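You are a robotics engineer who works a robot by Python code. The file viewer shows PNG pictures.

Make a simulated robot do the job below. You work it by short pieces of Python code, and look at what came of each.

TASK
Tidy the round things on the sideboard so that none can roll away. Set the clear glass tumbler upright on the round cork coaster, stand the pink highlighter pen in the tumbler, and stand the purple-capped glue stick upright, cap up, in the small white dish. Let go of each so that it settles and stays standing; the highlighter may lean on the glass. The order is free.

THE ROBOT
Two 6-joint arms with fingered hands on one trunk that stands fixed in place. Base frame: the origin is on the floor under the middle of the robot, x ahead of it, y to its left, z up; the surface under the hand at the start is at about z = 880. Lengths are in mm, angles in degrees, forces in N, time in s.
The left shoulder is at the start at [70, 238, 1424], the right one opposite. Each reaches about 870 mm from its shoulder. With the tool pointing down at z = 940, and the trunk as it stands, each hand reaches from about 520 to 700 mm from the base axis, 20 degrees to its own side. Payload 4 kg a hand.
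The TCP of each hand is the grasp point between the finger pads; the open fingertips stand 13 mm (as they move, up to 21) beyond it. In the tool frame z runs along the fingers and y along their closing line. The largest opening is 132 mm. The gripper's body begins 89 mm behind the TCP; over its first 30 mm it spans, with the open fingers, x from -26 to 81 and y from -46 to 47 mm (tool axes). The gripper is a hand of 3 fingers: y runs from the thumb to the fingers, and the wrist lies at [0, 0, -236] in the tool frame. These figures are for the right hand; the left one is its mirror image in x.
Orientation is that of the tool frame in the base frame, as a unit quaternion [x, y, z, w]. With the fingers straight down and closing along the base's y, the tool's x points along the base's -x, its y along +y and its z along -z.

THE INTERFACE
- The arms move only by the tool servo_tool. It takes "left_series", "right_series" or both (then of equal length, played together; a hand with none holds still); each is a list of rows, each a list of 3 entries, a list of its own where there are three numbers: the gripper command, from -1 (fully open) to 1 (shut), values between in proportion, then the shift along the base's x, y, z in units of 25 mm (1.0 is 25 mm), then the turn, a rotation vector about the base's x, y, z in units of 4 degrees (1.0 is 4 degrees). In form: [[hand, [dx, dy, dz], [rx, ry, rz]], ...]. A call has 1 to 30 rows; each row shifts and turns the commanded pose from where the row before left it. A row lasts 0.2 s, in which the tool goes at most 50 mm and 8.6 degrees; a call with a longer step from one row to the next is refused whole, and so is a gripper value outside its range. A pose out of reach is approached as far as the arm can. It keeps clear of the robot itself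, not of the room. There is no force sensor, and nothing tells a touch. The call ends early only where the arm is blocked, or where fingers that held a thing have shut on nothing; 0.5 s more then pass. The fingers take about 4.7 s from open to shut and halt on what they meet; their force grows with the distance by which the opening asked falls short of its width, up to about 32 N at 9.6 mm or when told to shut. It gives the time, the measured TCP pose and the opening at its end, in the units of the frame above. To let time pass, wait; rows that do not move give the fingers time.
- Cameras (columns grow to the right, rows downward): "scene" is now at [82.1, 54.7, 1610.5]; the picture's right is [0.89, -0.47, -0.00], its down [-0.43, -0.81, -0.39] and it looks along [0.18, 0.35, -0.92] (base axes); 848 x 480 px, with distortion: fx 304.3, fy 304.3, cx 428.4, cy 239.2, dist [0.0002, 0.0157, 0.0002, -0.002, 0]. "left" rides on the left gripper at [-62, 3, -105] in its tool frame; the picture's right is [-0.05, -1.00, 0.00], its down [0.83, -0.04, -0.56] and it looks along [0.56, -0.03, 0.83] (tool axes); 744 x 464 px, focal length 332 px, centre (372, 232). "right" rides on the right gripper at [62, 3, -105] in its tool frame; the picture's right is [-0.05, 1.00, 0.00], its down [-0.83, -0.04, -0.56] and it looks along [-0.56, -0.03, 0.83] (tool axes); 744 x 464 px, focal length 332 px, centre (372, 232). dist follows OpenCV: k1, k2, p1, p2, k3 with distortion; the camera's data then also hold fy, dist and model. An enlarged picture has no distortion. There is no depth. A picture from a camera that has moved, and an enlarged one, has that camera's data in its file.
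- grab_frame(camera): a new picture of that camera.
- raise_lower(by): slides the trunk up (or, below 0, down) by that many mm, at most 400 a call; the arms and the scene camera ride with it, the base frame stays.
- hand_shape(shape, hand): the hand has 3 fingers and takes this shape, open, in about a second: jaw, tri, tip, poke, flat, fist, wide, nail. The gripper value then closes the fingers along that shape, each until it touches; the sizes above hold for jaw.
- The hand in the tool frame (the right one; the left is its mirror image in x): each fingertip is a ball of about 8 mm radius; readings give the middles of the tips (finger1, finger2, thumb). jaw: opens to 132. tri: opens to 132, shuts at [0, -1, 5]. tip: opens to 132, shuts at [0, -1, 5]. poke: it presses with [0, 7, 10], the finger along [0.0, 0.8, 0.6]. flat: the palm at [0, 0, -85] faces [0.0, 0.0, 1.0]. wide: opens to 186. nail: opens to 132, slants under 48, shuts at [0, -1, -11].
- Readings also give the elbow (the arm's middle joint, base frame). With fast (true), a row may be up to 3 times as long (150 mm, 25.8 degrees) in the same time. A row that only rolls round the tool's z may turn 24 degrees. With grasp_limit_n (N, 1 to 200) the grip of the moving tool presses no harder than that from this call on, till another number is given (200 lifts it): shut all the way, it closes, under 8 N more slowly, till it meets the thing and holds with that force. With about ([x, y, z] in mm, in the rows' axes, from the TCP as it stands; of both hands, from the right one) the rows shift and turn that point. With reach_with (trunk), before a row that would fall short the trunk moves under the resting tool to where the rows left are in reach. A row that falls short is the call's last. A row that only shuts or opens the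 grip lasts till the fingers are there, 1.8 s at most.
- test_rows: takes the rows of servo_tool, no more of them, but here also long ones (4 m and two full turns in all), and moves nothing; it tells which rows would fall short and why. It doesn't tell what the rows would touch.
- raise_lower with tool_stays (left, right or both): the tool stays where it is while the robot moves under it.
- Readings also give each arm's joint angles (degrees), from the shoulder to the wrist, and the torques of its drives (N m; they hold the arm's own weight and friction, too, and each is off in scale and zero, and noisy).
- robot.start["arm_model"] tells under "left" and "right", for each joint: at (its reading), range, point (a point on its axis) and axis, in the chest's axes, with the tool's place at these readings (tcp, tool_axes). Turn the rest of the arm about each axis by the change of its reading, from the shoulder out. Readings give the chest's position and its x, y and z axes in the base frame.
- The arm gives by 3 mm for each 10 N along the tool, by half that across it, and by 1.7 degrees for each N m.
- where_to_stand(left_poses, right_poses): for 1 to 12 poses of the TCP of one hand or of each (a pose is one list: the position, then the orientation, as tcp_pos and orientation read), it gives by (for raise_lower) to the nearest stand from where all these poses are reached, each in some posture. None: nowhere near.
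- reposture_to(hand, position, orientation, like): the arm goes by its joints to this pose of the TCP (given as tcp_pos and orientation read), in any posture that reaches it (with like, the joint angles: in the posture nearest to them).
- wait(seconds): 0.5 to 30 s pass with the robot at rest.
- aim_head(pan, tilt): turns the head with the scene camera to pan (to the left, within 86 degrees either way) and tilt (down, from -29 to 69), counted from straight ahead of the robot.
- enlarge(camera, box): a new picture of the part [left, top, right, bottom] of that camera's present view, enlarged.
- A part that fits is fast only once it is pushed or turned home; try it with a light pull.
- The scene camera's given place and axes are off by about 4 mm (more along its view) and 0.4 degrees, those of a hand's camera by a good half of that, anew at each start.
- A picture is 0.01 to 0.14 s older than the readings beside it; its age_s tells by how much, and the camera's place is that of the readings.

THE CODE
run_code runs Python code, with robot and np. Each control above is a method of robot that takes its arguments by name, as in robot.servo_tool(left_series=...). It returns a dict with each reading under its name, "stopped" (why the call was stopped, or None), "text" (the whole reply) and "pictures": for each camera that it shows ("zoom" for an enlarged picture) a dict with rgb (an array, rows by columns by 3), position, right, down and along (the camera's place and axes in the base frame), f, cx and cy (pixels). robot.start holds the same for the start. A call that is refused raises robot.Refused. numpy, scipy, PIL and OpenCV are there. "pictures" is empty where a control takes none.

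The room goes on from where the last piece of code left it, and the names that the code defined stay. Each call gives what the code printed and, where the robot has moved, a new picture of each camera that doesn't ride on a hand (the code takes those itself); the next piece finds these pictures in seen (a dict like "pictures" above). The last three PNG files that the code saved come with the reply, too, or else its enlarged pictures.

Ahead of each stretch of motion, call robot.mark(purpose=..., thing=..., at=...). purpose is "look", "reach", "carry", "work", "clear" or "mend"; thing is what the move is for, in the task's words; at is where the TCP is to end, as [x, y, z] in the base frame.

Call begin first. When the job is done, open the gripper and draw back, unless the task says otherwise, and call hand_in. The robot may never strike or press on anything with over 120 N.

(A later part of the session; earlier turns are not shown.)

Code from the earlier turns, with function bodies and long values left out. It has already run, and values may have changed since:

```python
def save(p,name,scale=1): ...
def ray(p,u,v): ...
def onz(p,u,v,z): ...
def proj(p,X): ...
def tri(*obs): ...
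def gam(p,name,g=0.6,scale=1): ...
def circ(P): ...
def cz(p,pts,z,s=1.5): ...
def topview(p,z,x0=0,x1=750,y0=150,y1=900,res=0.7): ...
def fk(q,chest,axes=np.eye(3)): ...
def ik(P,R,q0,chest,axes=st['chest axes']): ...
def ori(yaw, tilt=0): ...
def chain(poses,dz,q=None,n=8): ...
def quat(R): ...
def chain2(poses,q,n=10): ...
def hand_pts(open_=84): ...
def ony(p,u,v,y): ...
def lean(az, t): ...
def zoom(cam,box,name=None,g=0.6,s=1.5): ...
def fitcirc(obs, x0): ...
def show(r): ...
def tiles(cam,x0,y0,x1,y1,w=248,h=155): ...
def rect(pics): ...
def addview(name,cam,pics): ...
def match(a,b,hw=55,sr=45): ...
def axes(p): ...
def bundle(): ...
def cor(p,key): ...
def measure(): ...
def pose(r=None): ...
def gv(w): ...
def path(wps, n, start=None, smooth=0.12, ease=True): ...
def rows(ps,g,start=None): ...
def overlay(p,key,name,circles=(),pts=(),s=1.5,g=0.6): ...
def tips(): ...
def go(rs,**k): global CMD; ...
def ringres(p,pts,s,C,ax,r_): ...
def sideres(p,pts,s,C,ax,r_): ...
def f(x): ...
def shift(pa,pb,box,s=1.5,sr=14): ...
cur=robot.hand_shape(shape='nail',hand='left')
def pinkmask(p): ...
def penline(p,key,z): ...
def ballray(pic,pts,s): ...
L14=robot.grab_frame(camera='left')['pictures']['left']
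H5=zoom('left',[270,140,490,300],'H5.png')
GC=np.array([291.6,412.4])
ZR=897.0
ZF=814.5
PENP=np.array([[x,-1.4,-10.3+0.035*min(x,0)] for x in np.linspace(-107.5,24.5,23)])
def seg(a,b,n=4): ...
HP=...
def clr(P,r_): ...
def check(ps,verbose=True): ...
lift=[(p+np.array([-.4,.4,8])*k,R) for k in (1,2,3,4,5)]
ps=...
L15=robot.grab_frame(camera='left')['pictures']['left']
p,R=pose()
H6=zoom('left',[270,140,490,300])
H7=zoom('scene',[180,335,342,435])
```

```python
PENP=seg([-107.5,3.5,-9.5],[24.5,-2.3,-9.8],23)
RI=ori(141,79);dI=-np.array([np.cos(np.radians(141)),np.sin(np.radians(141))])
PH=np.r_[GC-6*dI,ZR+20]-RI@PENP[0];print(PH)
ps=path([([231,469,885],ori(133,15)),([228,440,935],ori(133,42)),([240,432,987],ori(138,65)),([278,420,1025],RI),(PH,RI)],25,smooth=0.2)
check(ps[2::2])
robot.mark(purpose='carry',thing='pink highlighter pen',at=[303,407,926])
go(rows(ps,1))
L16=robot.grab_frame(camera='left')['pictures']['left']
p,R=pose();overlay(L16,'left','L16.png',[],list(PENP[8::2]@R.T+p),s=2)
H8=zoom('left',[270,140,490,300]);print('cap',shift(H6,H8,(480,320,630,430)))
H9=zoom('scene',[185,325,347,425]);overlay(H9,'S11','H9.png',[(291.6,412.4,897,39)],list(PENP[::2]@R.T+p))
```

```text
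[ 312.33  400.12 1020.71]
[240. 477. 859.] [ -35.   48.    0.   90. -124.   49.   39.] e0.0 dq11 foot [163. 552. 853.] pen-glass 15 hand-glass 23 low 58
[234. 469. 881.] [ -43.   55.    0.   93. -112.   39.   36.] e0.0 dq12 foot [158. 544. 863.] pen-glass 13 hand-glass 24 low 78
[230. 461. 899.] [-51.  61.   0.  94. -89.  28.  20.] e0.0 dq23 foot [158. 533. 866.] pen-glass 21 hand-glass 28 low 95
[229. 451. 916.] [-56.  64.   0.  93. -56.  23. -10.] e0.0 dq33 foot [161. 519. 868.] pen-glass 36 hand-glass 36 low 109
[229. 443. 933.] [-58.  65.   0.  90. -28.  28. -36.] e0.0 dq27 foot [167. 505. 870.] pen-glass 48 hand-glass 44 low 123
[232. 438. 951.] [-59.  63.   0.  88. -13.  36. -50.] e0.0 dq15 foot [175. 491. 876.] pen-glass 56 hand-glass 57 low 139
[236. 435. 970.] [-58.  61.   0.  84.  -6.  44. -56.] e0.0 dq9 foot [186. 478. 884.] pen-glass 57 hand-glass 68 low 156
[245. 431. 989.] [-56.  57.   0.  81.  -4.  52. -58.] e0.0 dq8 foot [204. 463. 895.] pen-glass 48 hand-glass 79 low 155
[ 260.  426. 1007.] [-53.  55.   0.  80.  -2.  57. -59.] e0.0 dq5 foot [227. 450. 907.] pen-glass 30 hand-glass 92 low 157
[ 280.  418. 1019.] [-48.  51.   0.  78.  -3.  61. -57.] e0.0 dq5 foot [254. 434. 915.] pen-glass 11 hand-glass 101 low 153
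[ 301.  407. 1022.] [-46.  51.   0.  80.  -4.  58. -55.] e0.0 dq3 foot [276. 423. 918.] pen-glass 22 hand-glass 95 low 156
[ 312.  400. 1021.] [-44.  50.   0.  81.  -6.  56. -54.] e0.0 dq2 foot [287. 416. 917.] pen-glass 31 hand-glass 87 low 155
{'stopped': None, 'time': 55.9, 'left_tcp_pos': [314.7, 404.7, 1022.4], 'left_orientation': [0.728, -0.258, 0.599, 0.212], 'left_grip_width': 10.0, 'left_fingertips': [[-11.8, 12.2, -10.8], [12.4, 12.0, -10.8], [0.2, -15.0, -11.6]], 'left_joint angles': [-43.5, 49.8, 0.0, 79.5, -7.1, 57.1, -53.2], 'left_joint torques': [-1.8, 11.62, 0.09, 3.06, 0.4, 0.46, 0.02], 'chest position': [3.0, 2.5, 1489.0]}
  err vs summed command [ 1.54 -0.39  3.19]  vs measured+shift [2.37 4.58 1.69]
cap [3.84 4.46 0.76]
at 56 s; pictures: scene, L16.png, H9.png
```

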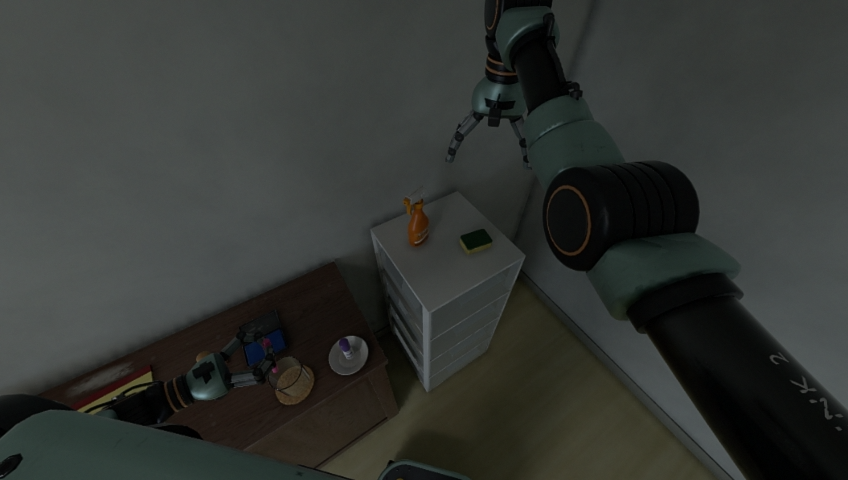

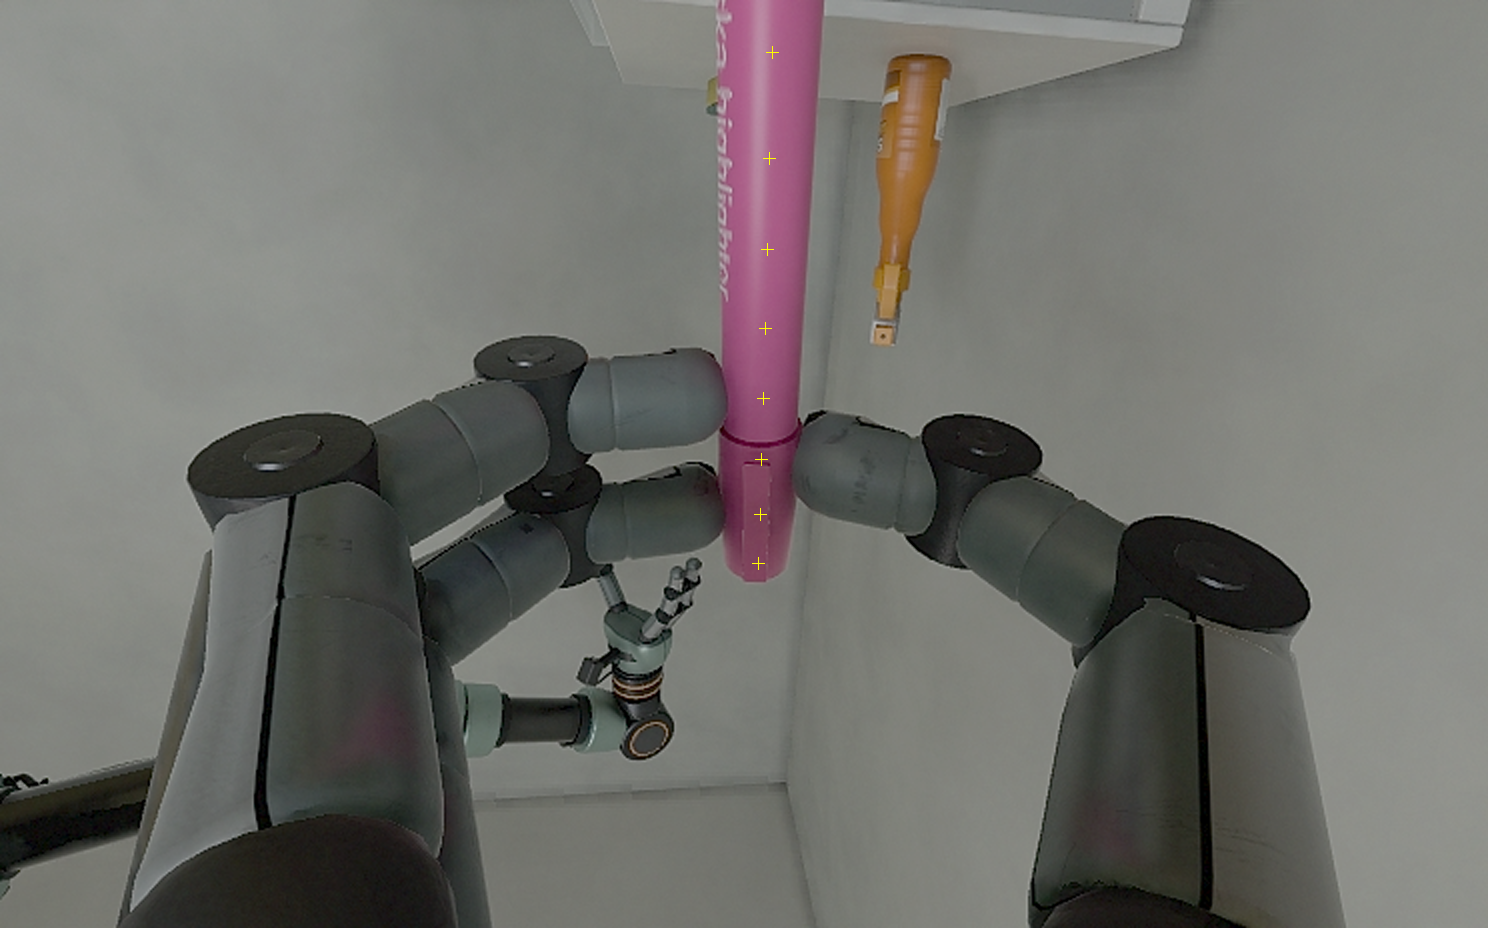

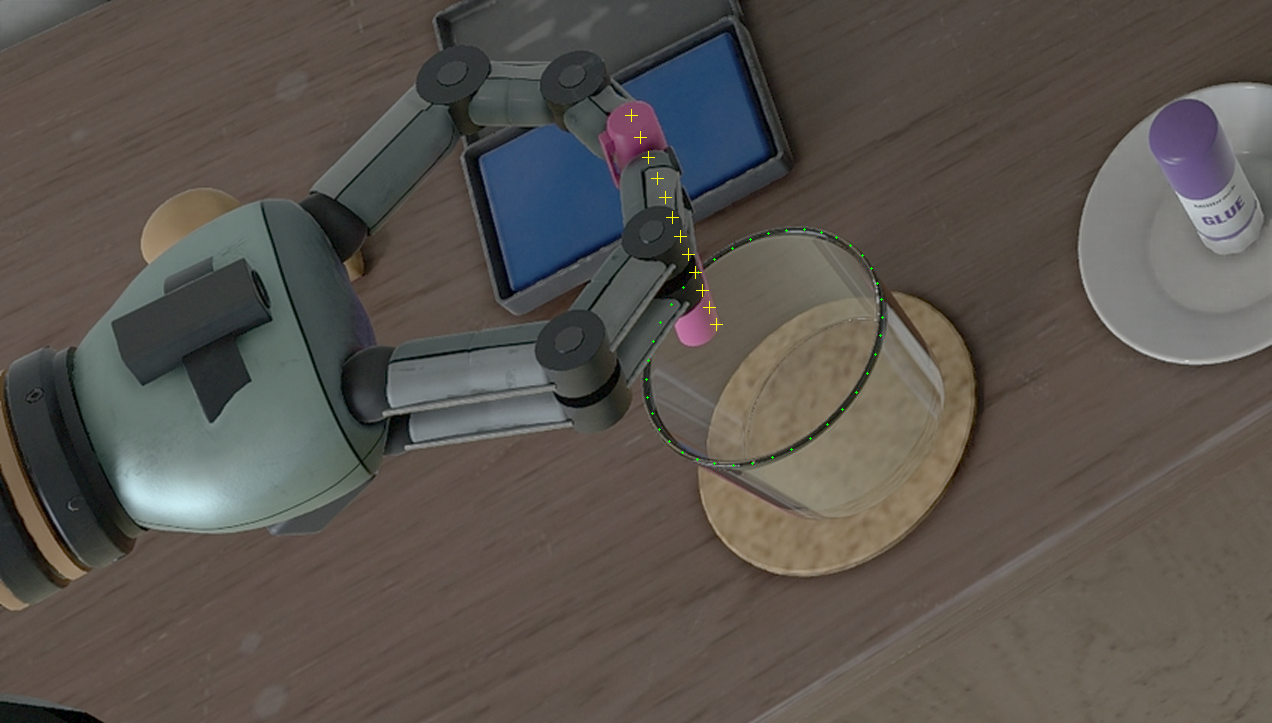

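```python
def ontoolx(pic,u,v,x):
    o,d=ray(pic,u,v);o=R.T@(o-p);d=R.T@d;return o+d*(x-o[0])/d[0]
h9=cor(H9,'S11');ft=ontoolx(h9,696/1.5,329/1.5,-107.5);ct=ontoolx(h9,631/1.5,120/1.5,24.5);print('foot',ft,'cap',ct,'foot world',p+R@ft)
print('knuckles',ontoolx(h9,651/1.5,231/1.5,22),ontoolx(h9,569/1.5,339/1.5,23))
PENP=seg(ft,ct,23)
RI=ori(141,81);PF=np.r_[GC-15*dI,ZF+5]-RI@PENP[0];print(PF)
ps=path([(PF+[2,-2,35],RI),(PF,RI)],11);check(ps[1::3])
assert clr(HP@RI.T+PF,10)>3 and min(clr(PENP@r_.T+p_,6.5) for p_,r_ in ps)>6
robot.mark(purpose='carry',thing='pink highlighter pen',at=PF.tolist())
go(rows(ps,1))
L17=robot.grab_frame(camera='left')['pictures']['left']
p,R=pose();overlay(L17,'left','L17.png',[(291.6,412.4,897,39)],[],s=2)
J1=zoom('scene',[205,330,357,425]);overlay(J1,'S11','J1.png',[(291.6,412.4,897,39)],list(PENP[[0,-1]]@R.T+p))
print('foot',p+R@PENP[0],'hand clear',clr(HP@R.T+p,10))
```

```text
foot [-107.5     1.41  -15.22] cap [ 24.5   -0.88 -10.41] foot world [286.14 426.08 919.85]
knuckles [ 22.    34.66 -17.46] [ 23.    53.68 -45.56]
[305.58 402.89 923.3 ]
[ 313.  404. 1011.] [-42.  48.   0.  77. -10.  58. -52.] e0.0 dq3 foot [285. 425. 909.] pen-glass 20 hand-glass 80 low 145
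[310. 402. 978.] [-34.  41.   0.  67. -18.  65. -50.] e0.0 dq10 foot [283. 422. 875.] pen-glass 17 hand-glass 57 low 110
[307. 402. 945.] [-26.  36.   0.  55. -24.  72. -51.] e0.0 dq13 foot [281. 421. 842.] pen-glass 15 hand-glass 28 low 75
[306. 403. 923.] [-20.  33.   0.  44. -28.  77. -53.] e0.0 dq11 foot [280. 422. 820.] pen-glass 12 hand-glass 7 low 53
{'stopped': None, 'time': 58.6, 'left_tcp_pos': [304.6, 401.1, 923.3], 'left_orientation': [0.718, -0.253, 0.611, 0.216], 'left_grip_width': 10.0, 'left_fingertips': [[-12.3, 12.1, -12.0], [12.4, 12.0, -10.8], [0.2, -15.0, -11.6]], 'left_joint angles': [-19.6, 32.8, 0.0, 43.4, -28.4, 76.9, -53.2], 'left_joint torques': [-0.35, 12.24, -0.23, 2.73, 0.41, 0.6, -0.05], 'chest position': [3.2, 2.3, 1489.0]}
  err vs summed command [ 0.56 -2.18  3.19]  vs measured+shift [-0.98 -1.79  0.  ]
foot [278.59 420.12 819.61] hand clear 6.233577244466165
at 59 s; pictures: scene, L17.png, J1.png
```

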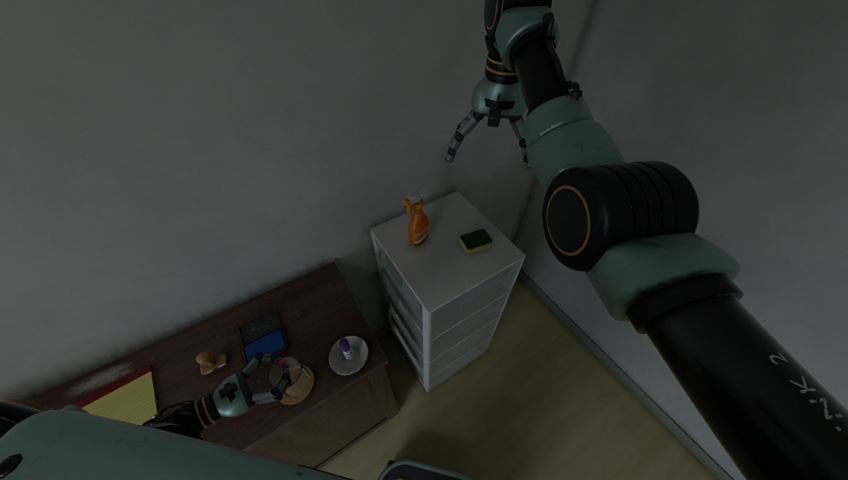

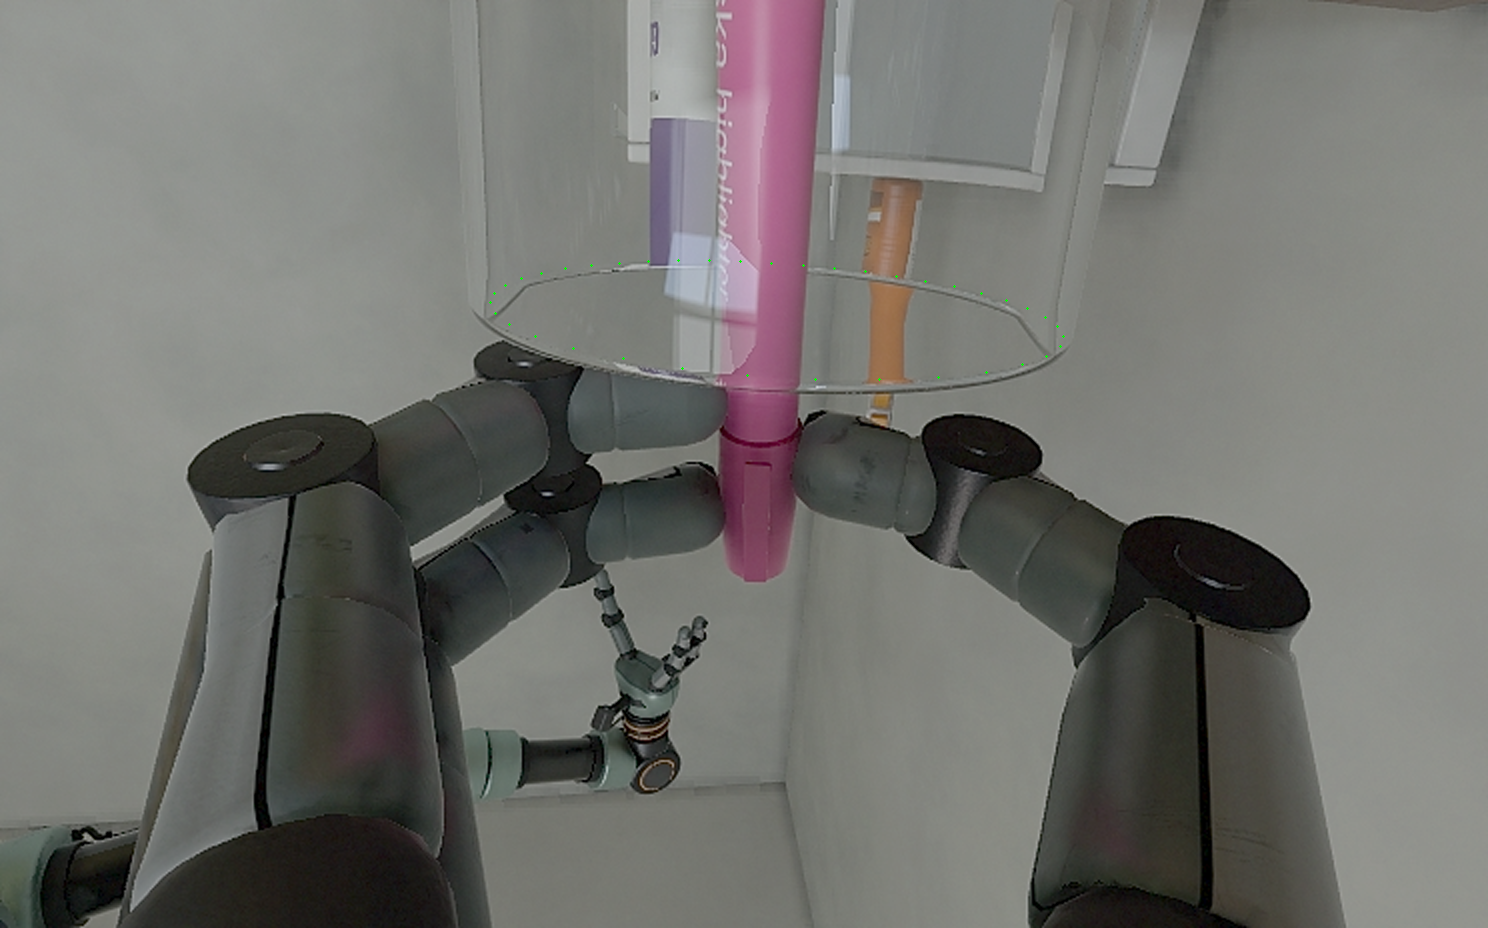

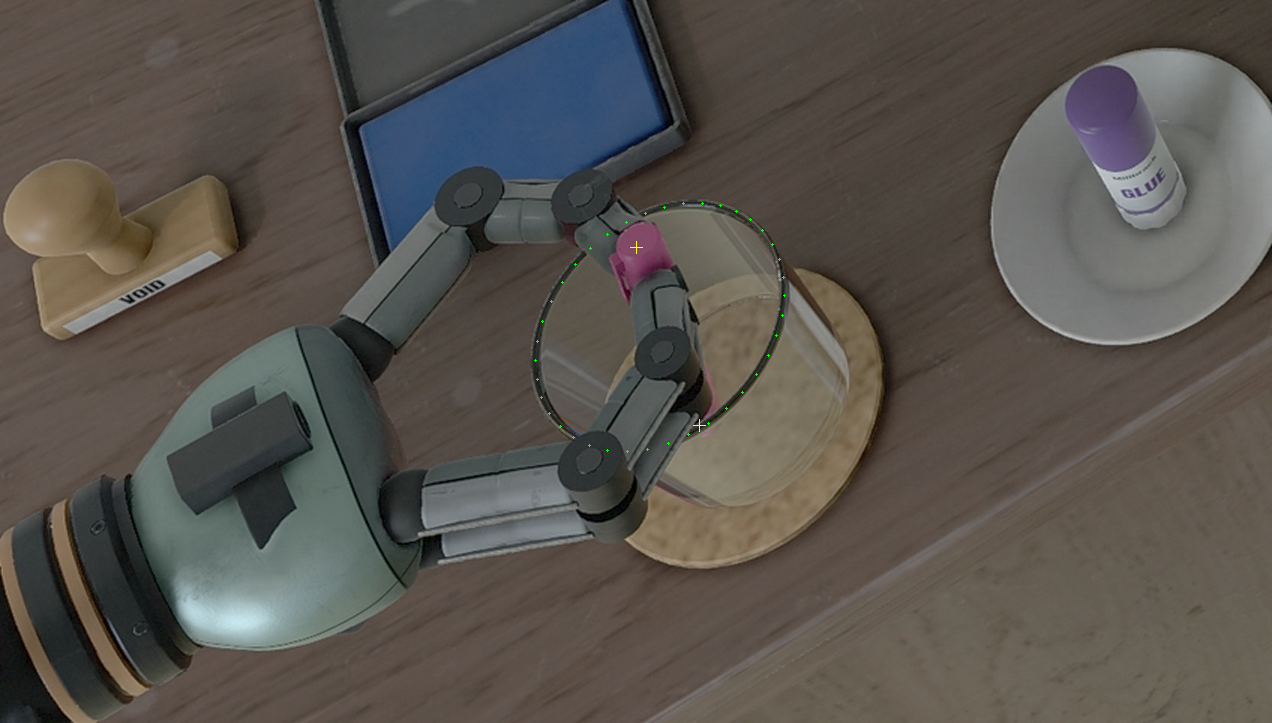

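```python
robot.mark(purpose='clear',thing='pink highlighter pen',at=[235,455,1000])
go([[1,[0,0,-1/25],[0,0,0]],[gv(34),[0,0,0],[0,0,0]]])
L18=robot.grab_frame(camera='left')['pictures']['left']
overlay(L18,'left','L18.png',[(291.6,412.4,897,39)],[],s=2)
J2=zoom('scene',[205,330,357,425]);overlay(J2,'S11','J2.png',[(291.6,412.4,897,39)])
```

```text
{'stopped': None, 'time': 60.0, 'left_tcp_pos': [304.2, 399.9, 923.0], 'left_orientation': [0.716, -0.255, 0.613, 0.216], 'left_grip_width': 31.7, 'left_fingertips': [[-12.1, 25.3, -11.3], [11.9, 25.5, -9.9], [-0.5, -26.3, -11.4]], 'left_joint angles': [-19.4, 32.5, 0.0, 43.1, -28.4, 77.3, -53.8], 'left_joint torques': [-0.78, 12.69, -0.12, 2.82, 0.44, 0.53, 0.01], 'chest position': [3.2, 2.4, 1489.0]}
  err vs summed command [ 0.16 -3.38  3.89]  vs measured+shift [-0.4 -1.2  0.7]
at 60 s; pictures: scene, L18.png, J2.png
```

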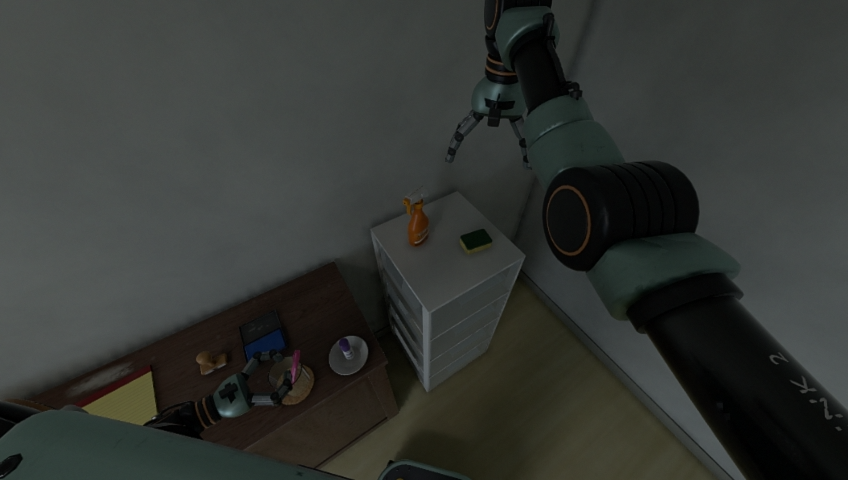

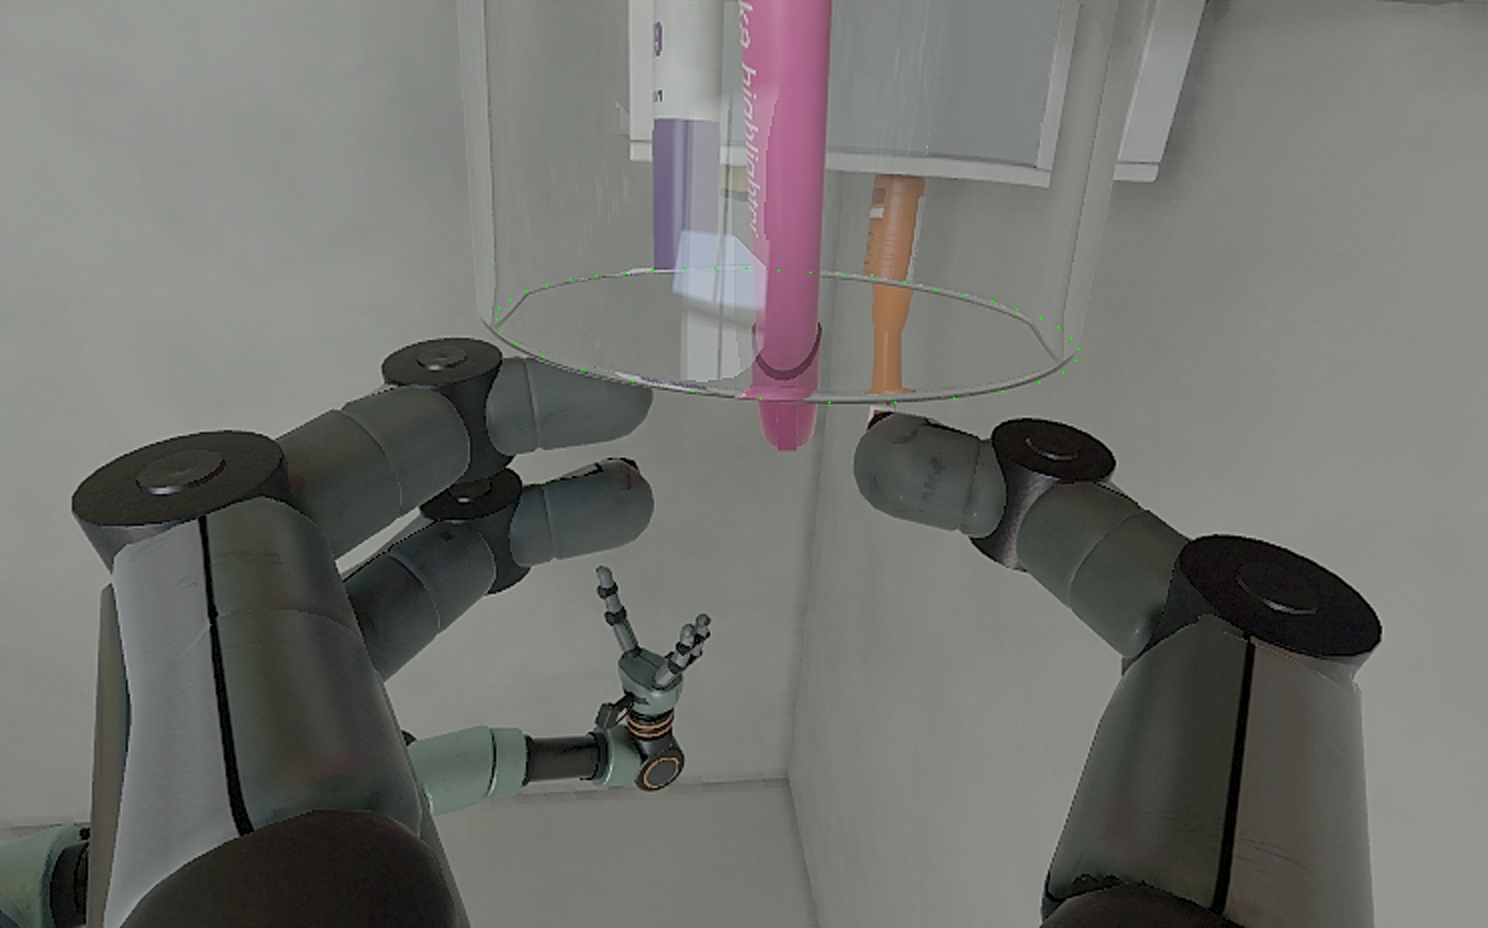

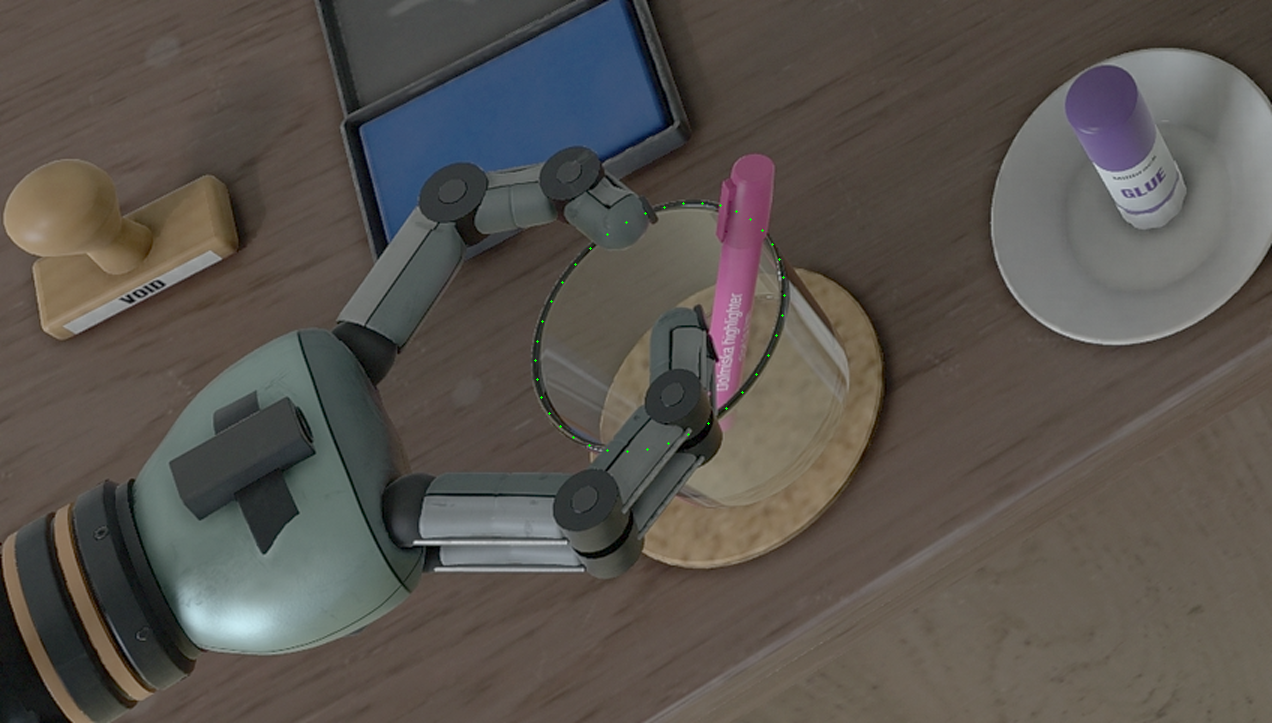

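```python
p,R=pose()
ps=path([([285,415,952],R),([215,445,1005],R)],14,smooth=0.3);check(ps[1::3])
robot.mark(purpose='clear',thing='pink highlighter pen',at=[215,445,1005])
go(rows(ps,[gv(34)]+[-1]*13))
K1=zoom('scene',[230,320,382,415]);overlay(K1,'S11','K1.png',[(291.6,412.4,897,39),(291.6,412.4,805,34.9),(389.6,299,902,12.3),(389.6,299,808,12.3)])
K2=robot.grab_frame(camera='scene')['pictures']['scene'];gam(K2,'K2.png',0.65,2)
K3=robot.grab_frame(camera='left')['pictures']['left'];gam(K3,'K3.png',0.65,1.5)
```

```text
[299. 404. 931.] [-23.  34.   0.  48. -26.  76. -53.] e0.0 dq5 foot [273. 423. 827.] pen-glass 6 hand-glass 14 low 61
[280. 417. 955.] [-30.  38.   0.  55. -20.  74. -53.] e0.0 dq7 foot [255. 436. 851.] pen-glass -8 hand-glass 37 low 84
[256. 427. 974.] [-37.  42.   0.  60. -15.  74. -55.] e0.0 dq7 foot [231. 447. 870.] pen-glass 17 hand-glass 57 low 103
[231. 438. 993.] [-44.  45.   0.  63.  -9.  75. -58.] e0.0 dq7 foot [206. 457. 889.] pen-glass 47 hand-glass 84 low 122
[ 215.  445. 1005.] [-48.  47.   0.  65.  -5.  76. -60.] e0.0 dq4 foot [190. 464. 901.] pen-glass 67 hand-glass 104 low 135
{'stopped': None, 'time': 63.2, 'left_tcp_pos': [214.8, 444.6, 1004.7], 'left_orientation': [0.716, -0.252, 0.614, 0.218], 'left_grip_width': 132.0, 'left_fingertips': [[-11.9, 74.5, 4.4], [11.9, 74.1, 5.0], [-0.3, -76.2, 4.6]], 'left_joint angles': [-46.6, 46.5, 0.0, 63.7, -5.8, 76.4, -59.2], 'left_joint torques': [-3.33, 10.79, -0.02, 0.65, 0.31, 0.62, -0.02], 'chest position': [2.1, 2.2, 1489.8]}
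  err vs summed command [-0.04 -3.78  3.59]  vs measured+shift [-0.2 -0.4 -0.3]
at 63 s; pictures: scene, K1.png, K2.png, K3.png
```

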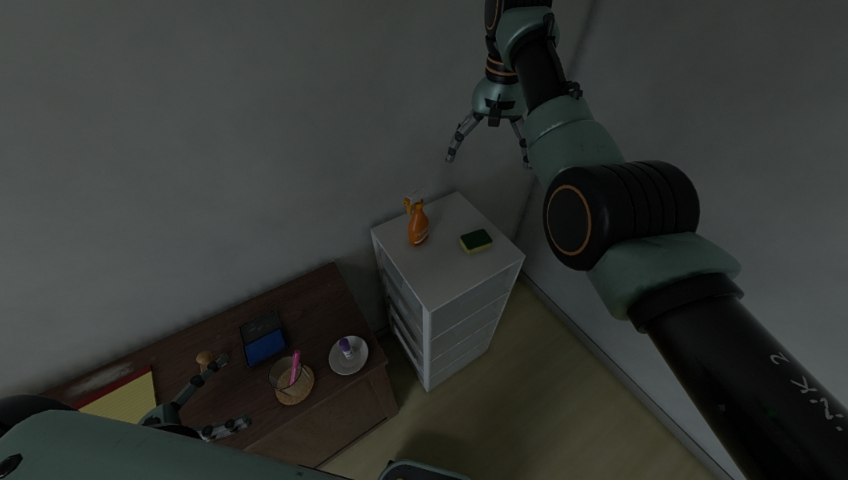

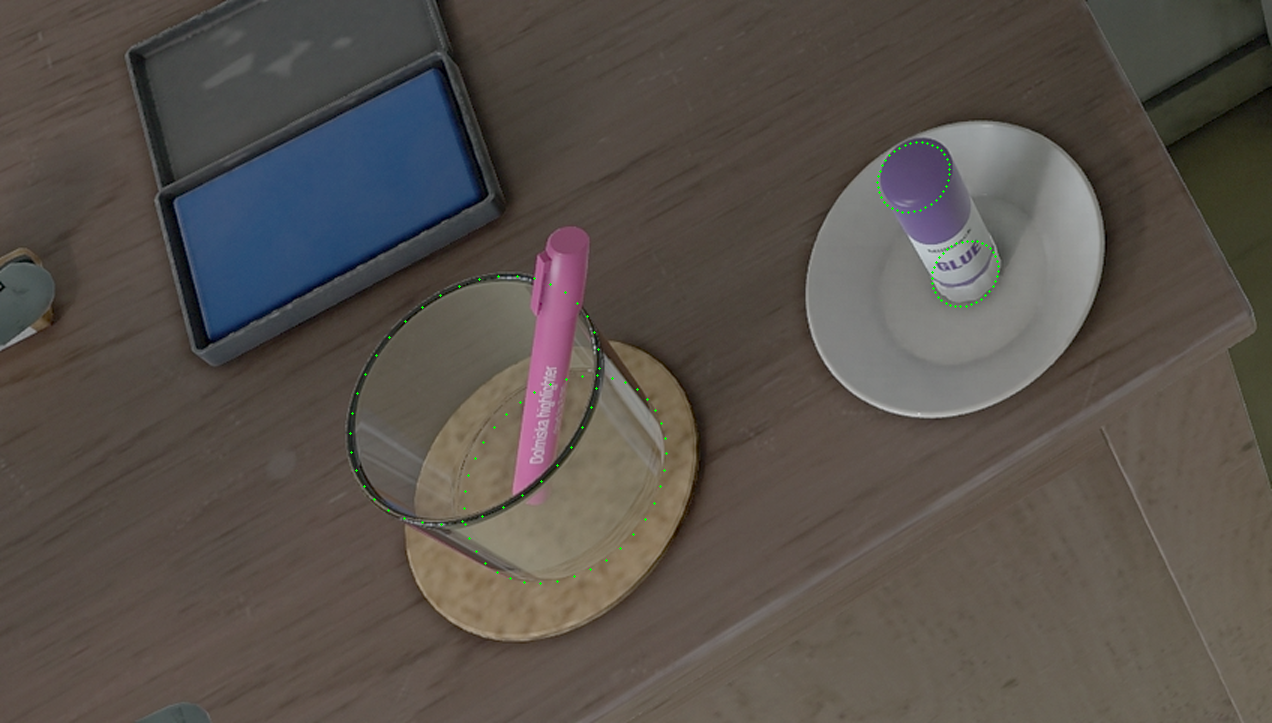

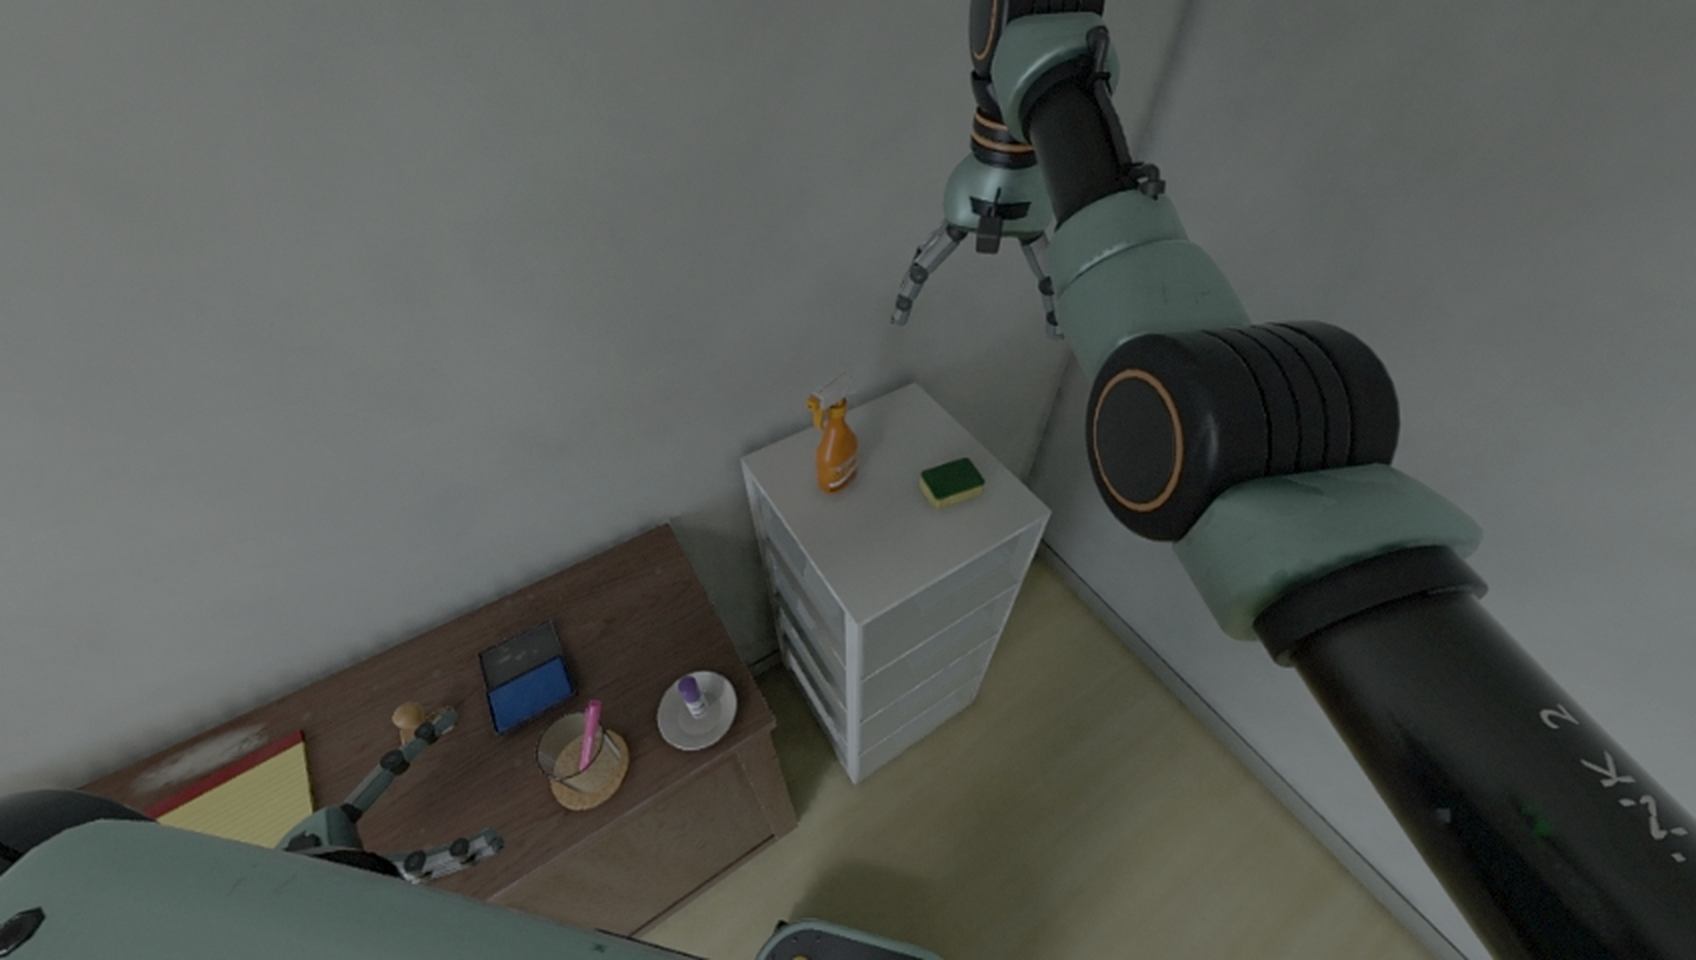

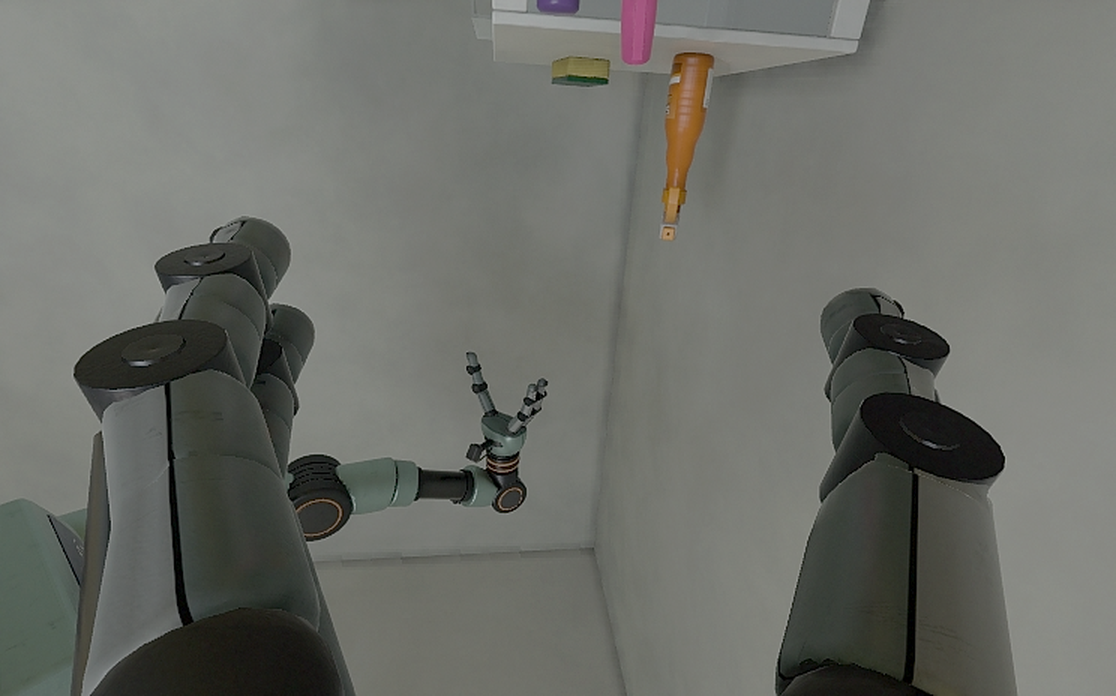

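```python
robot.wait(seconds=2)
K4=zoom('scene',[230,320,382,415],'K4.png')
for n,b in dict(pen=(520,215,605,330),foot=(495,460,570,520),glass=(335,370,420,520),glue=(870,130,1010,310),pad=(400,50,520,230)).items(): print(n,shift(K1,K4,b))
```

```text
pen [-0.07  0.05  1.  ]
foot [0.01 0.04 1.  ]
glass [-0.1   0.12  0.98]
glue [-0.05  0.06  1.  ]
pad [-0.05  0.06  1.  ]
at 65 s; pictures: scene, K4.png
```

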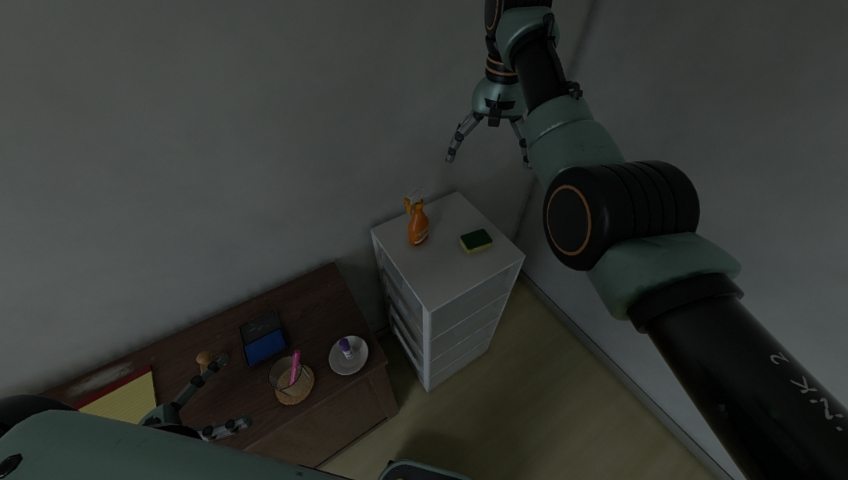

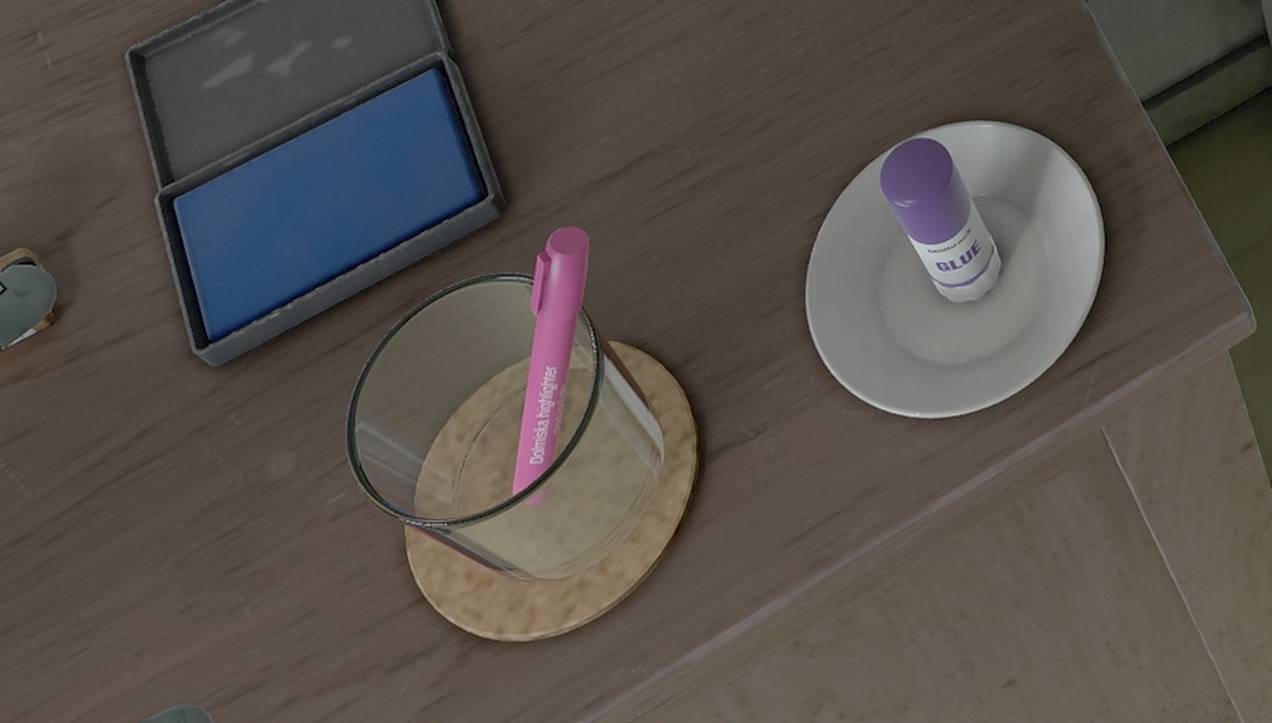

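Request:
hand_in()

```text
Handed in.
```

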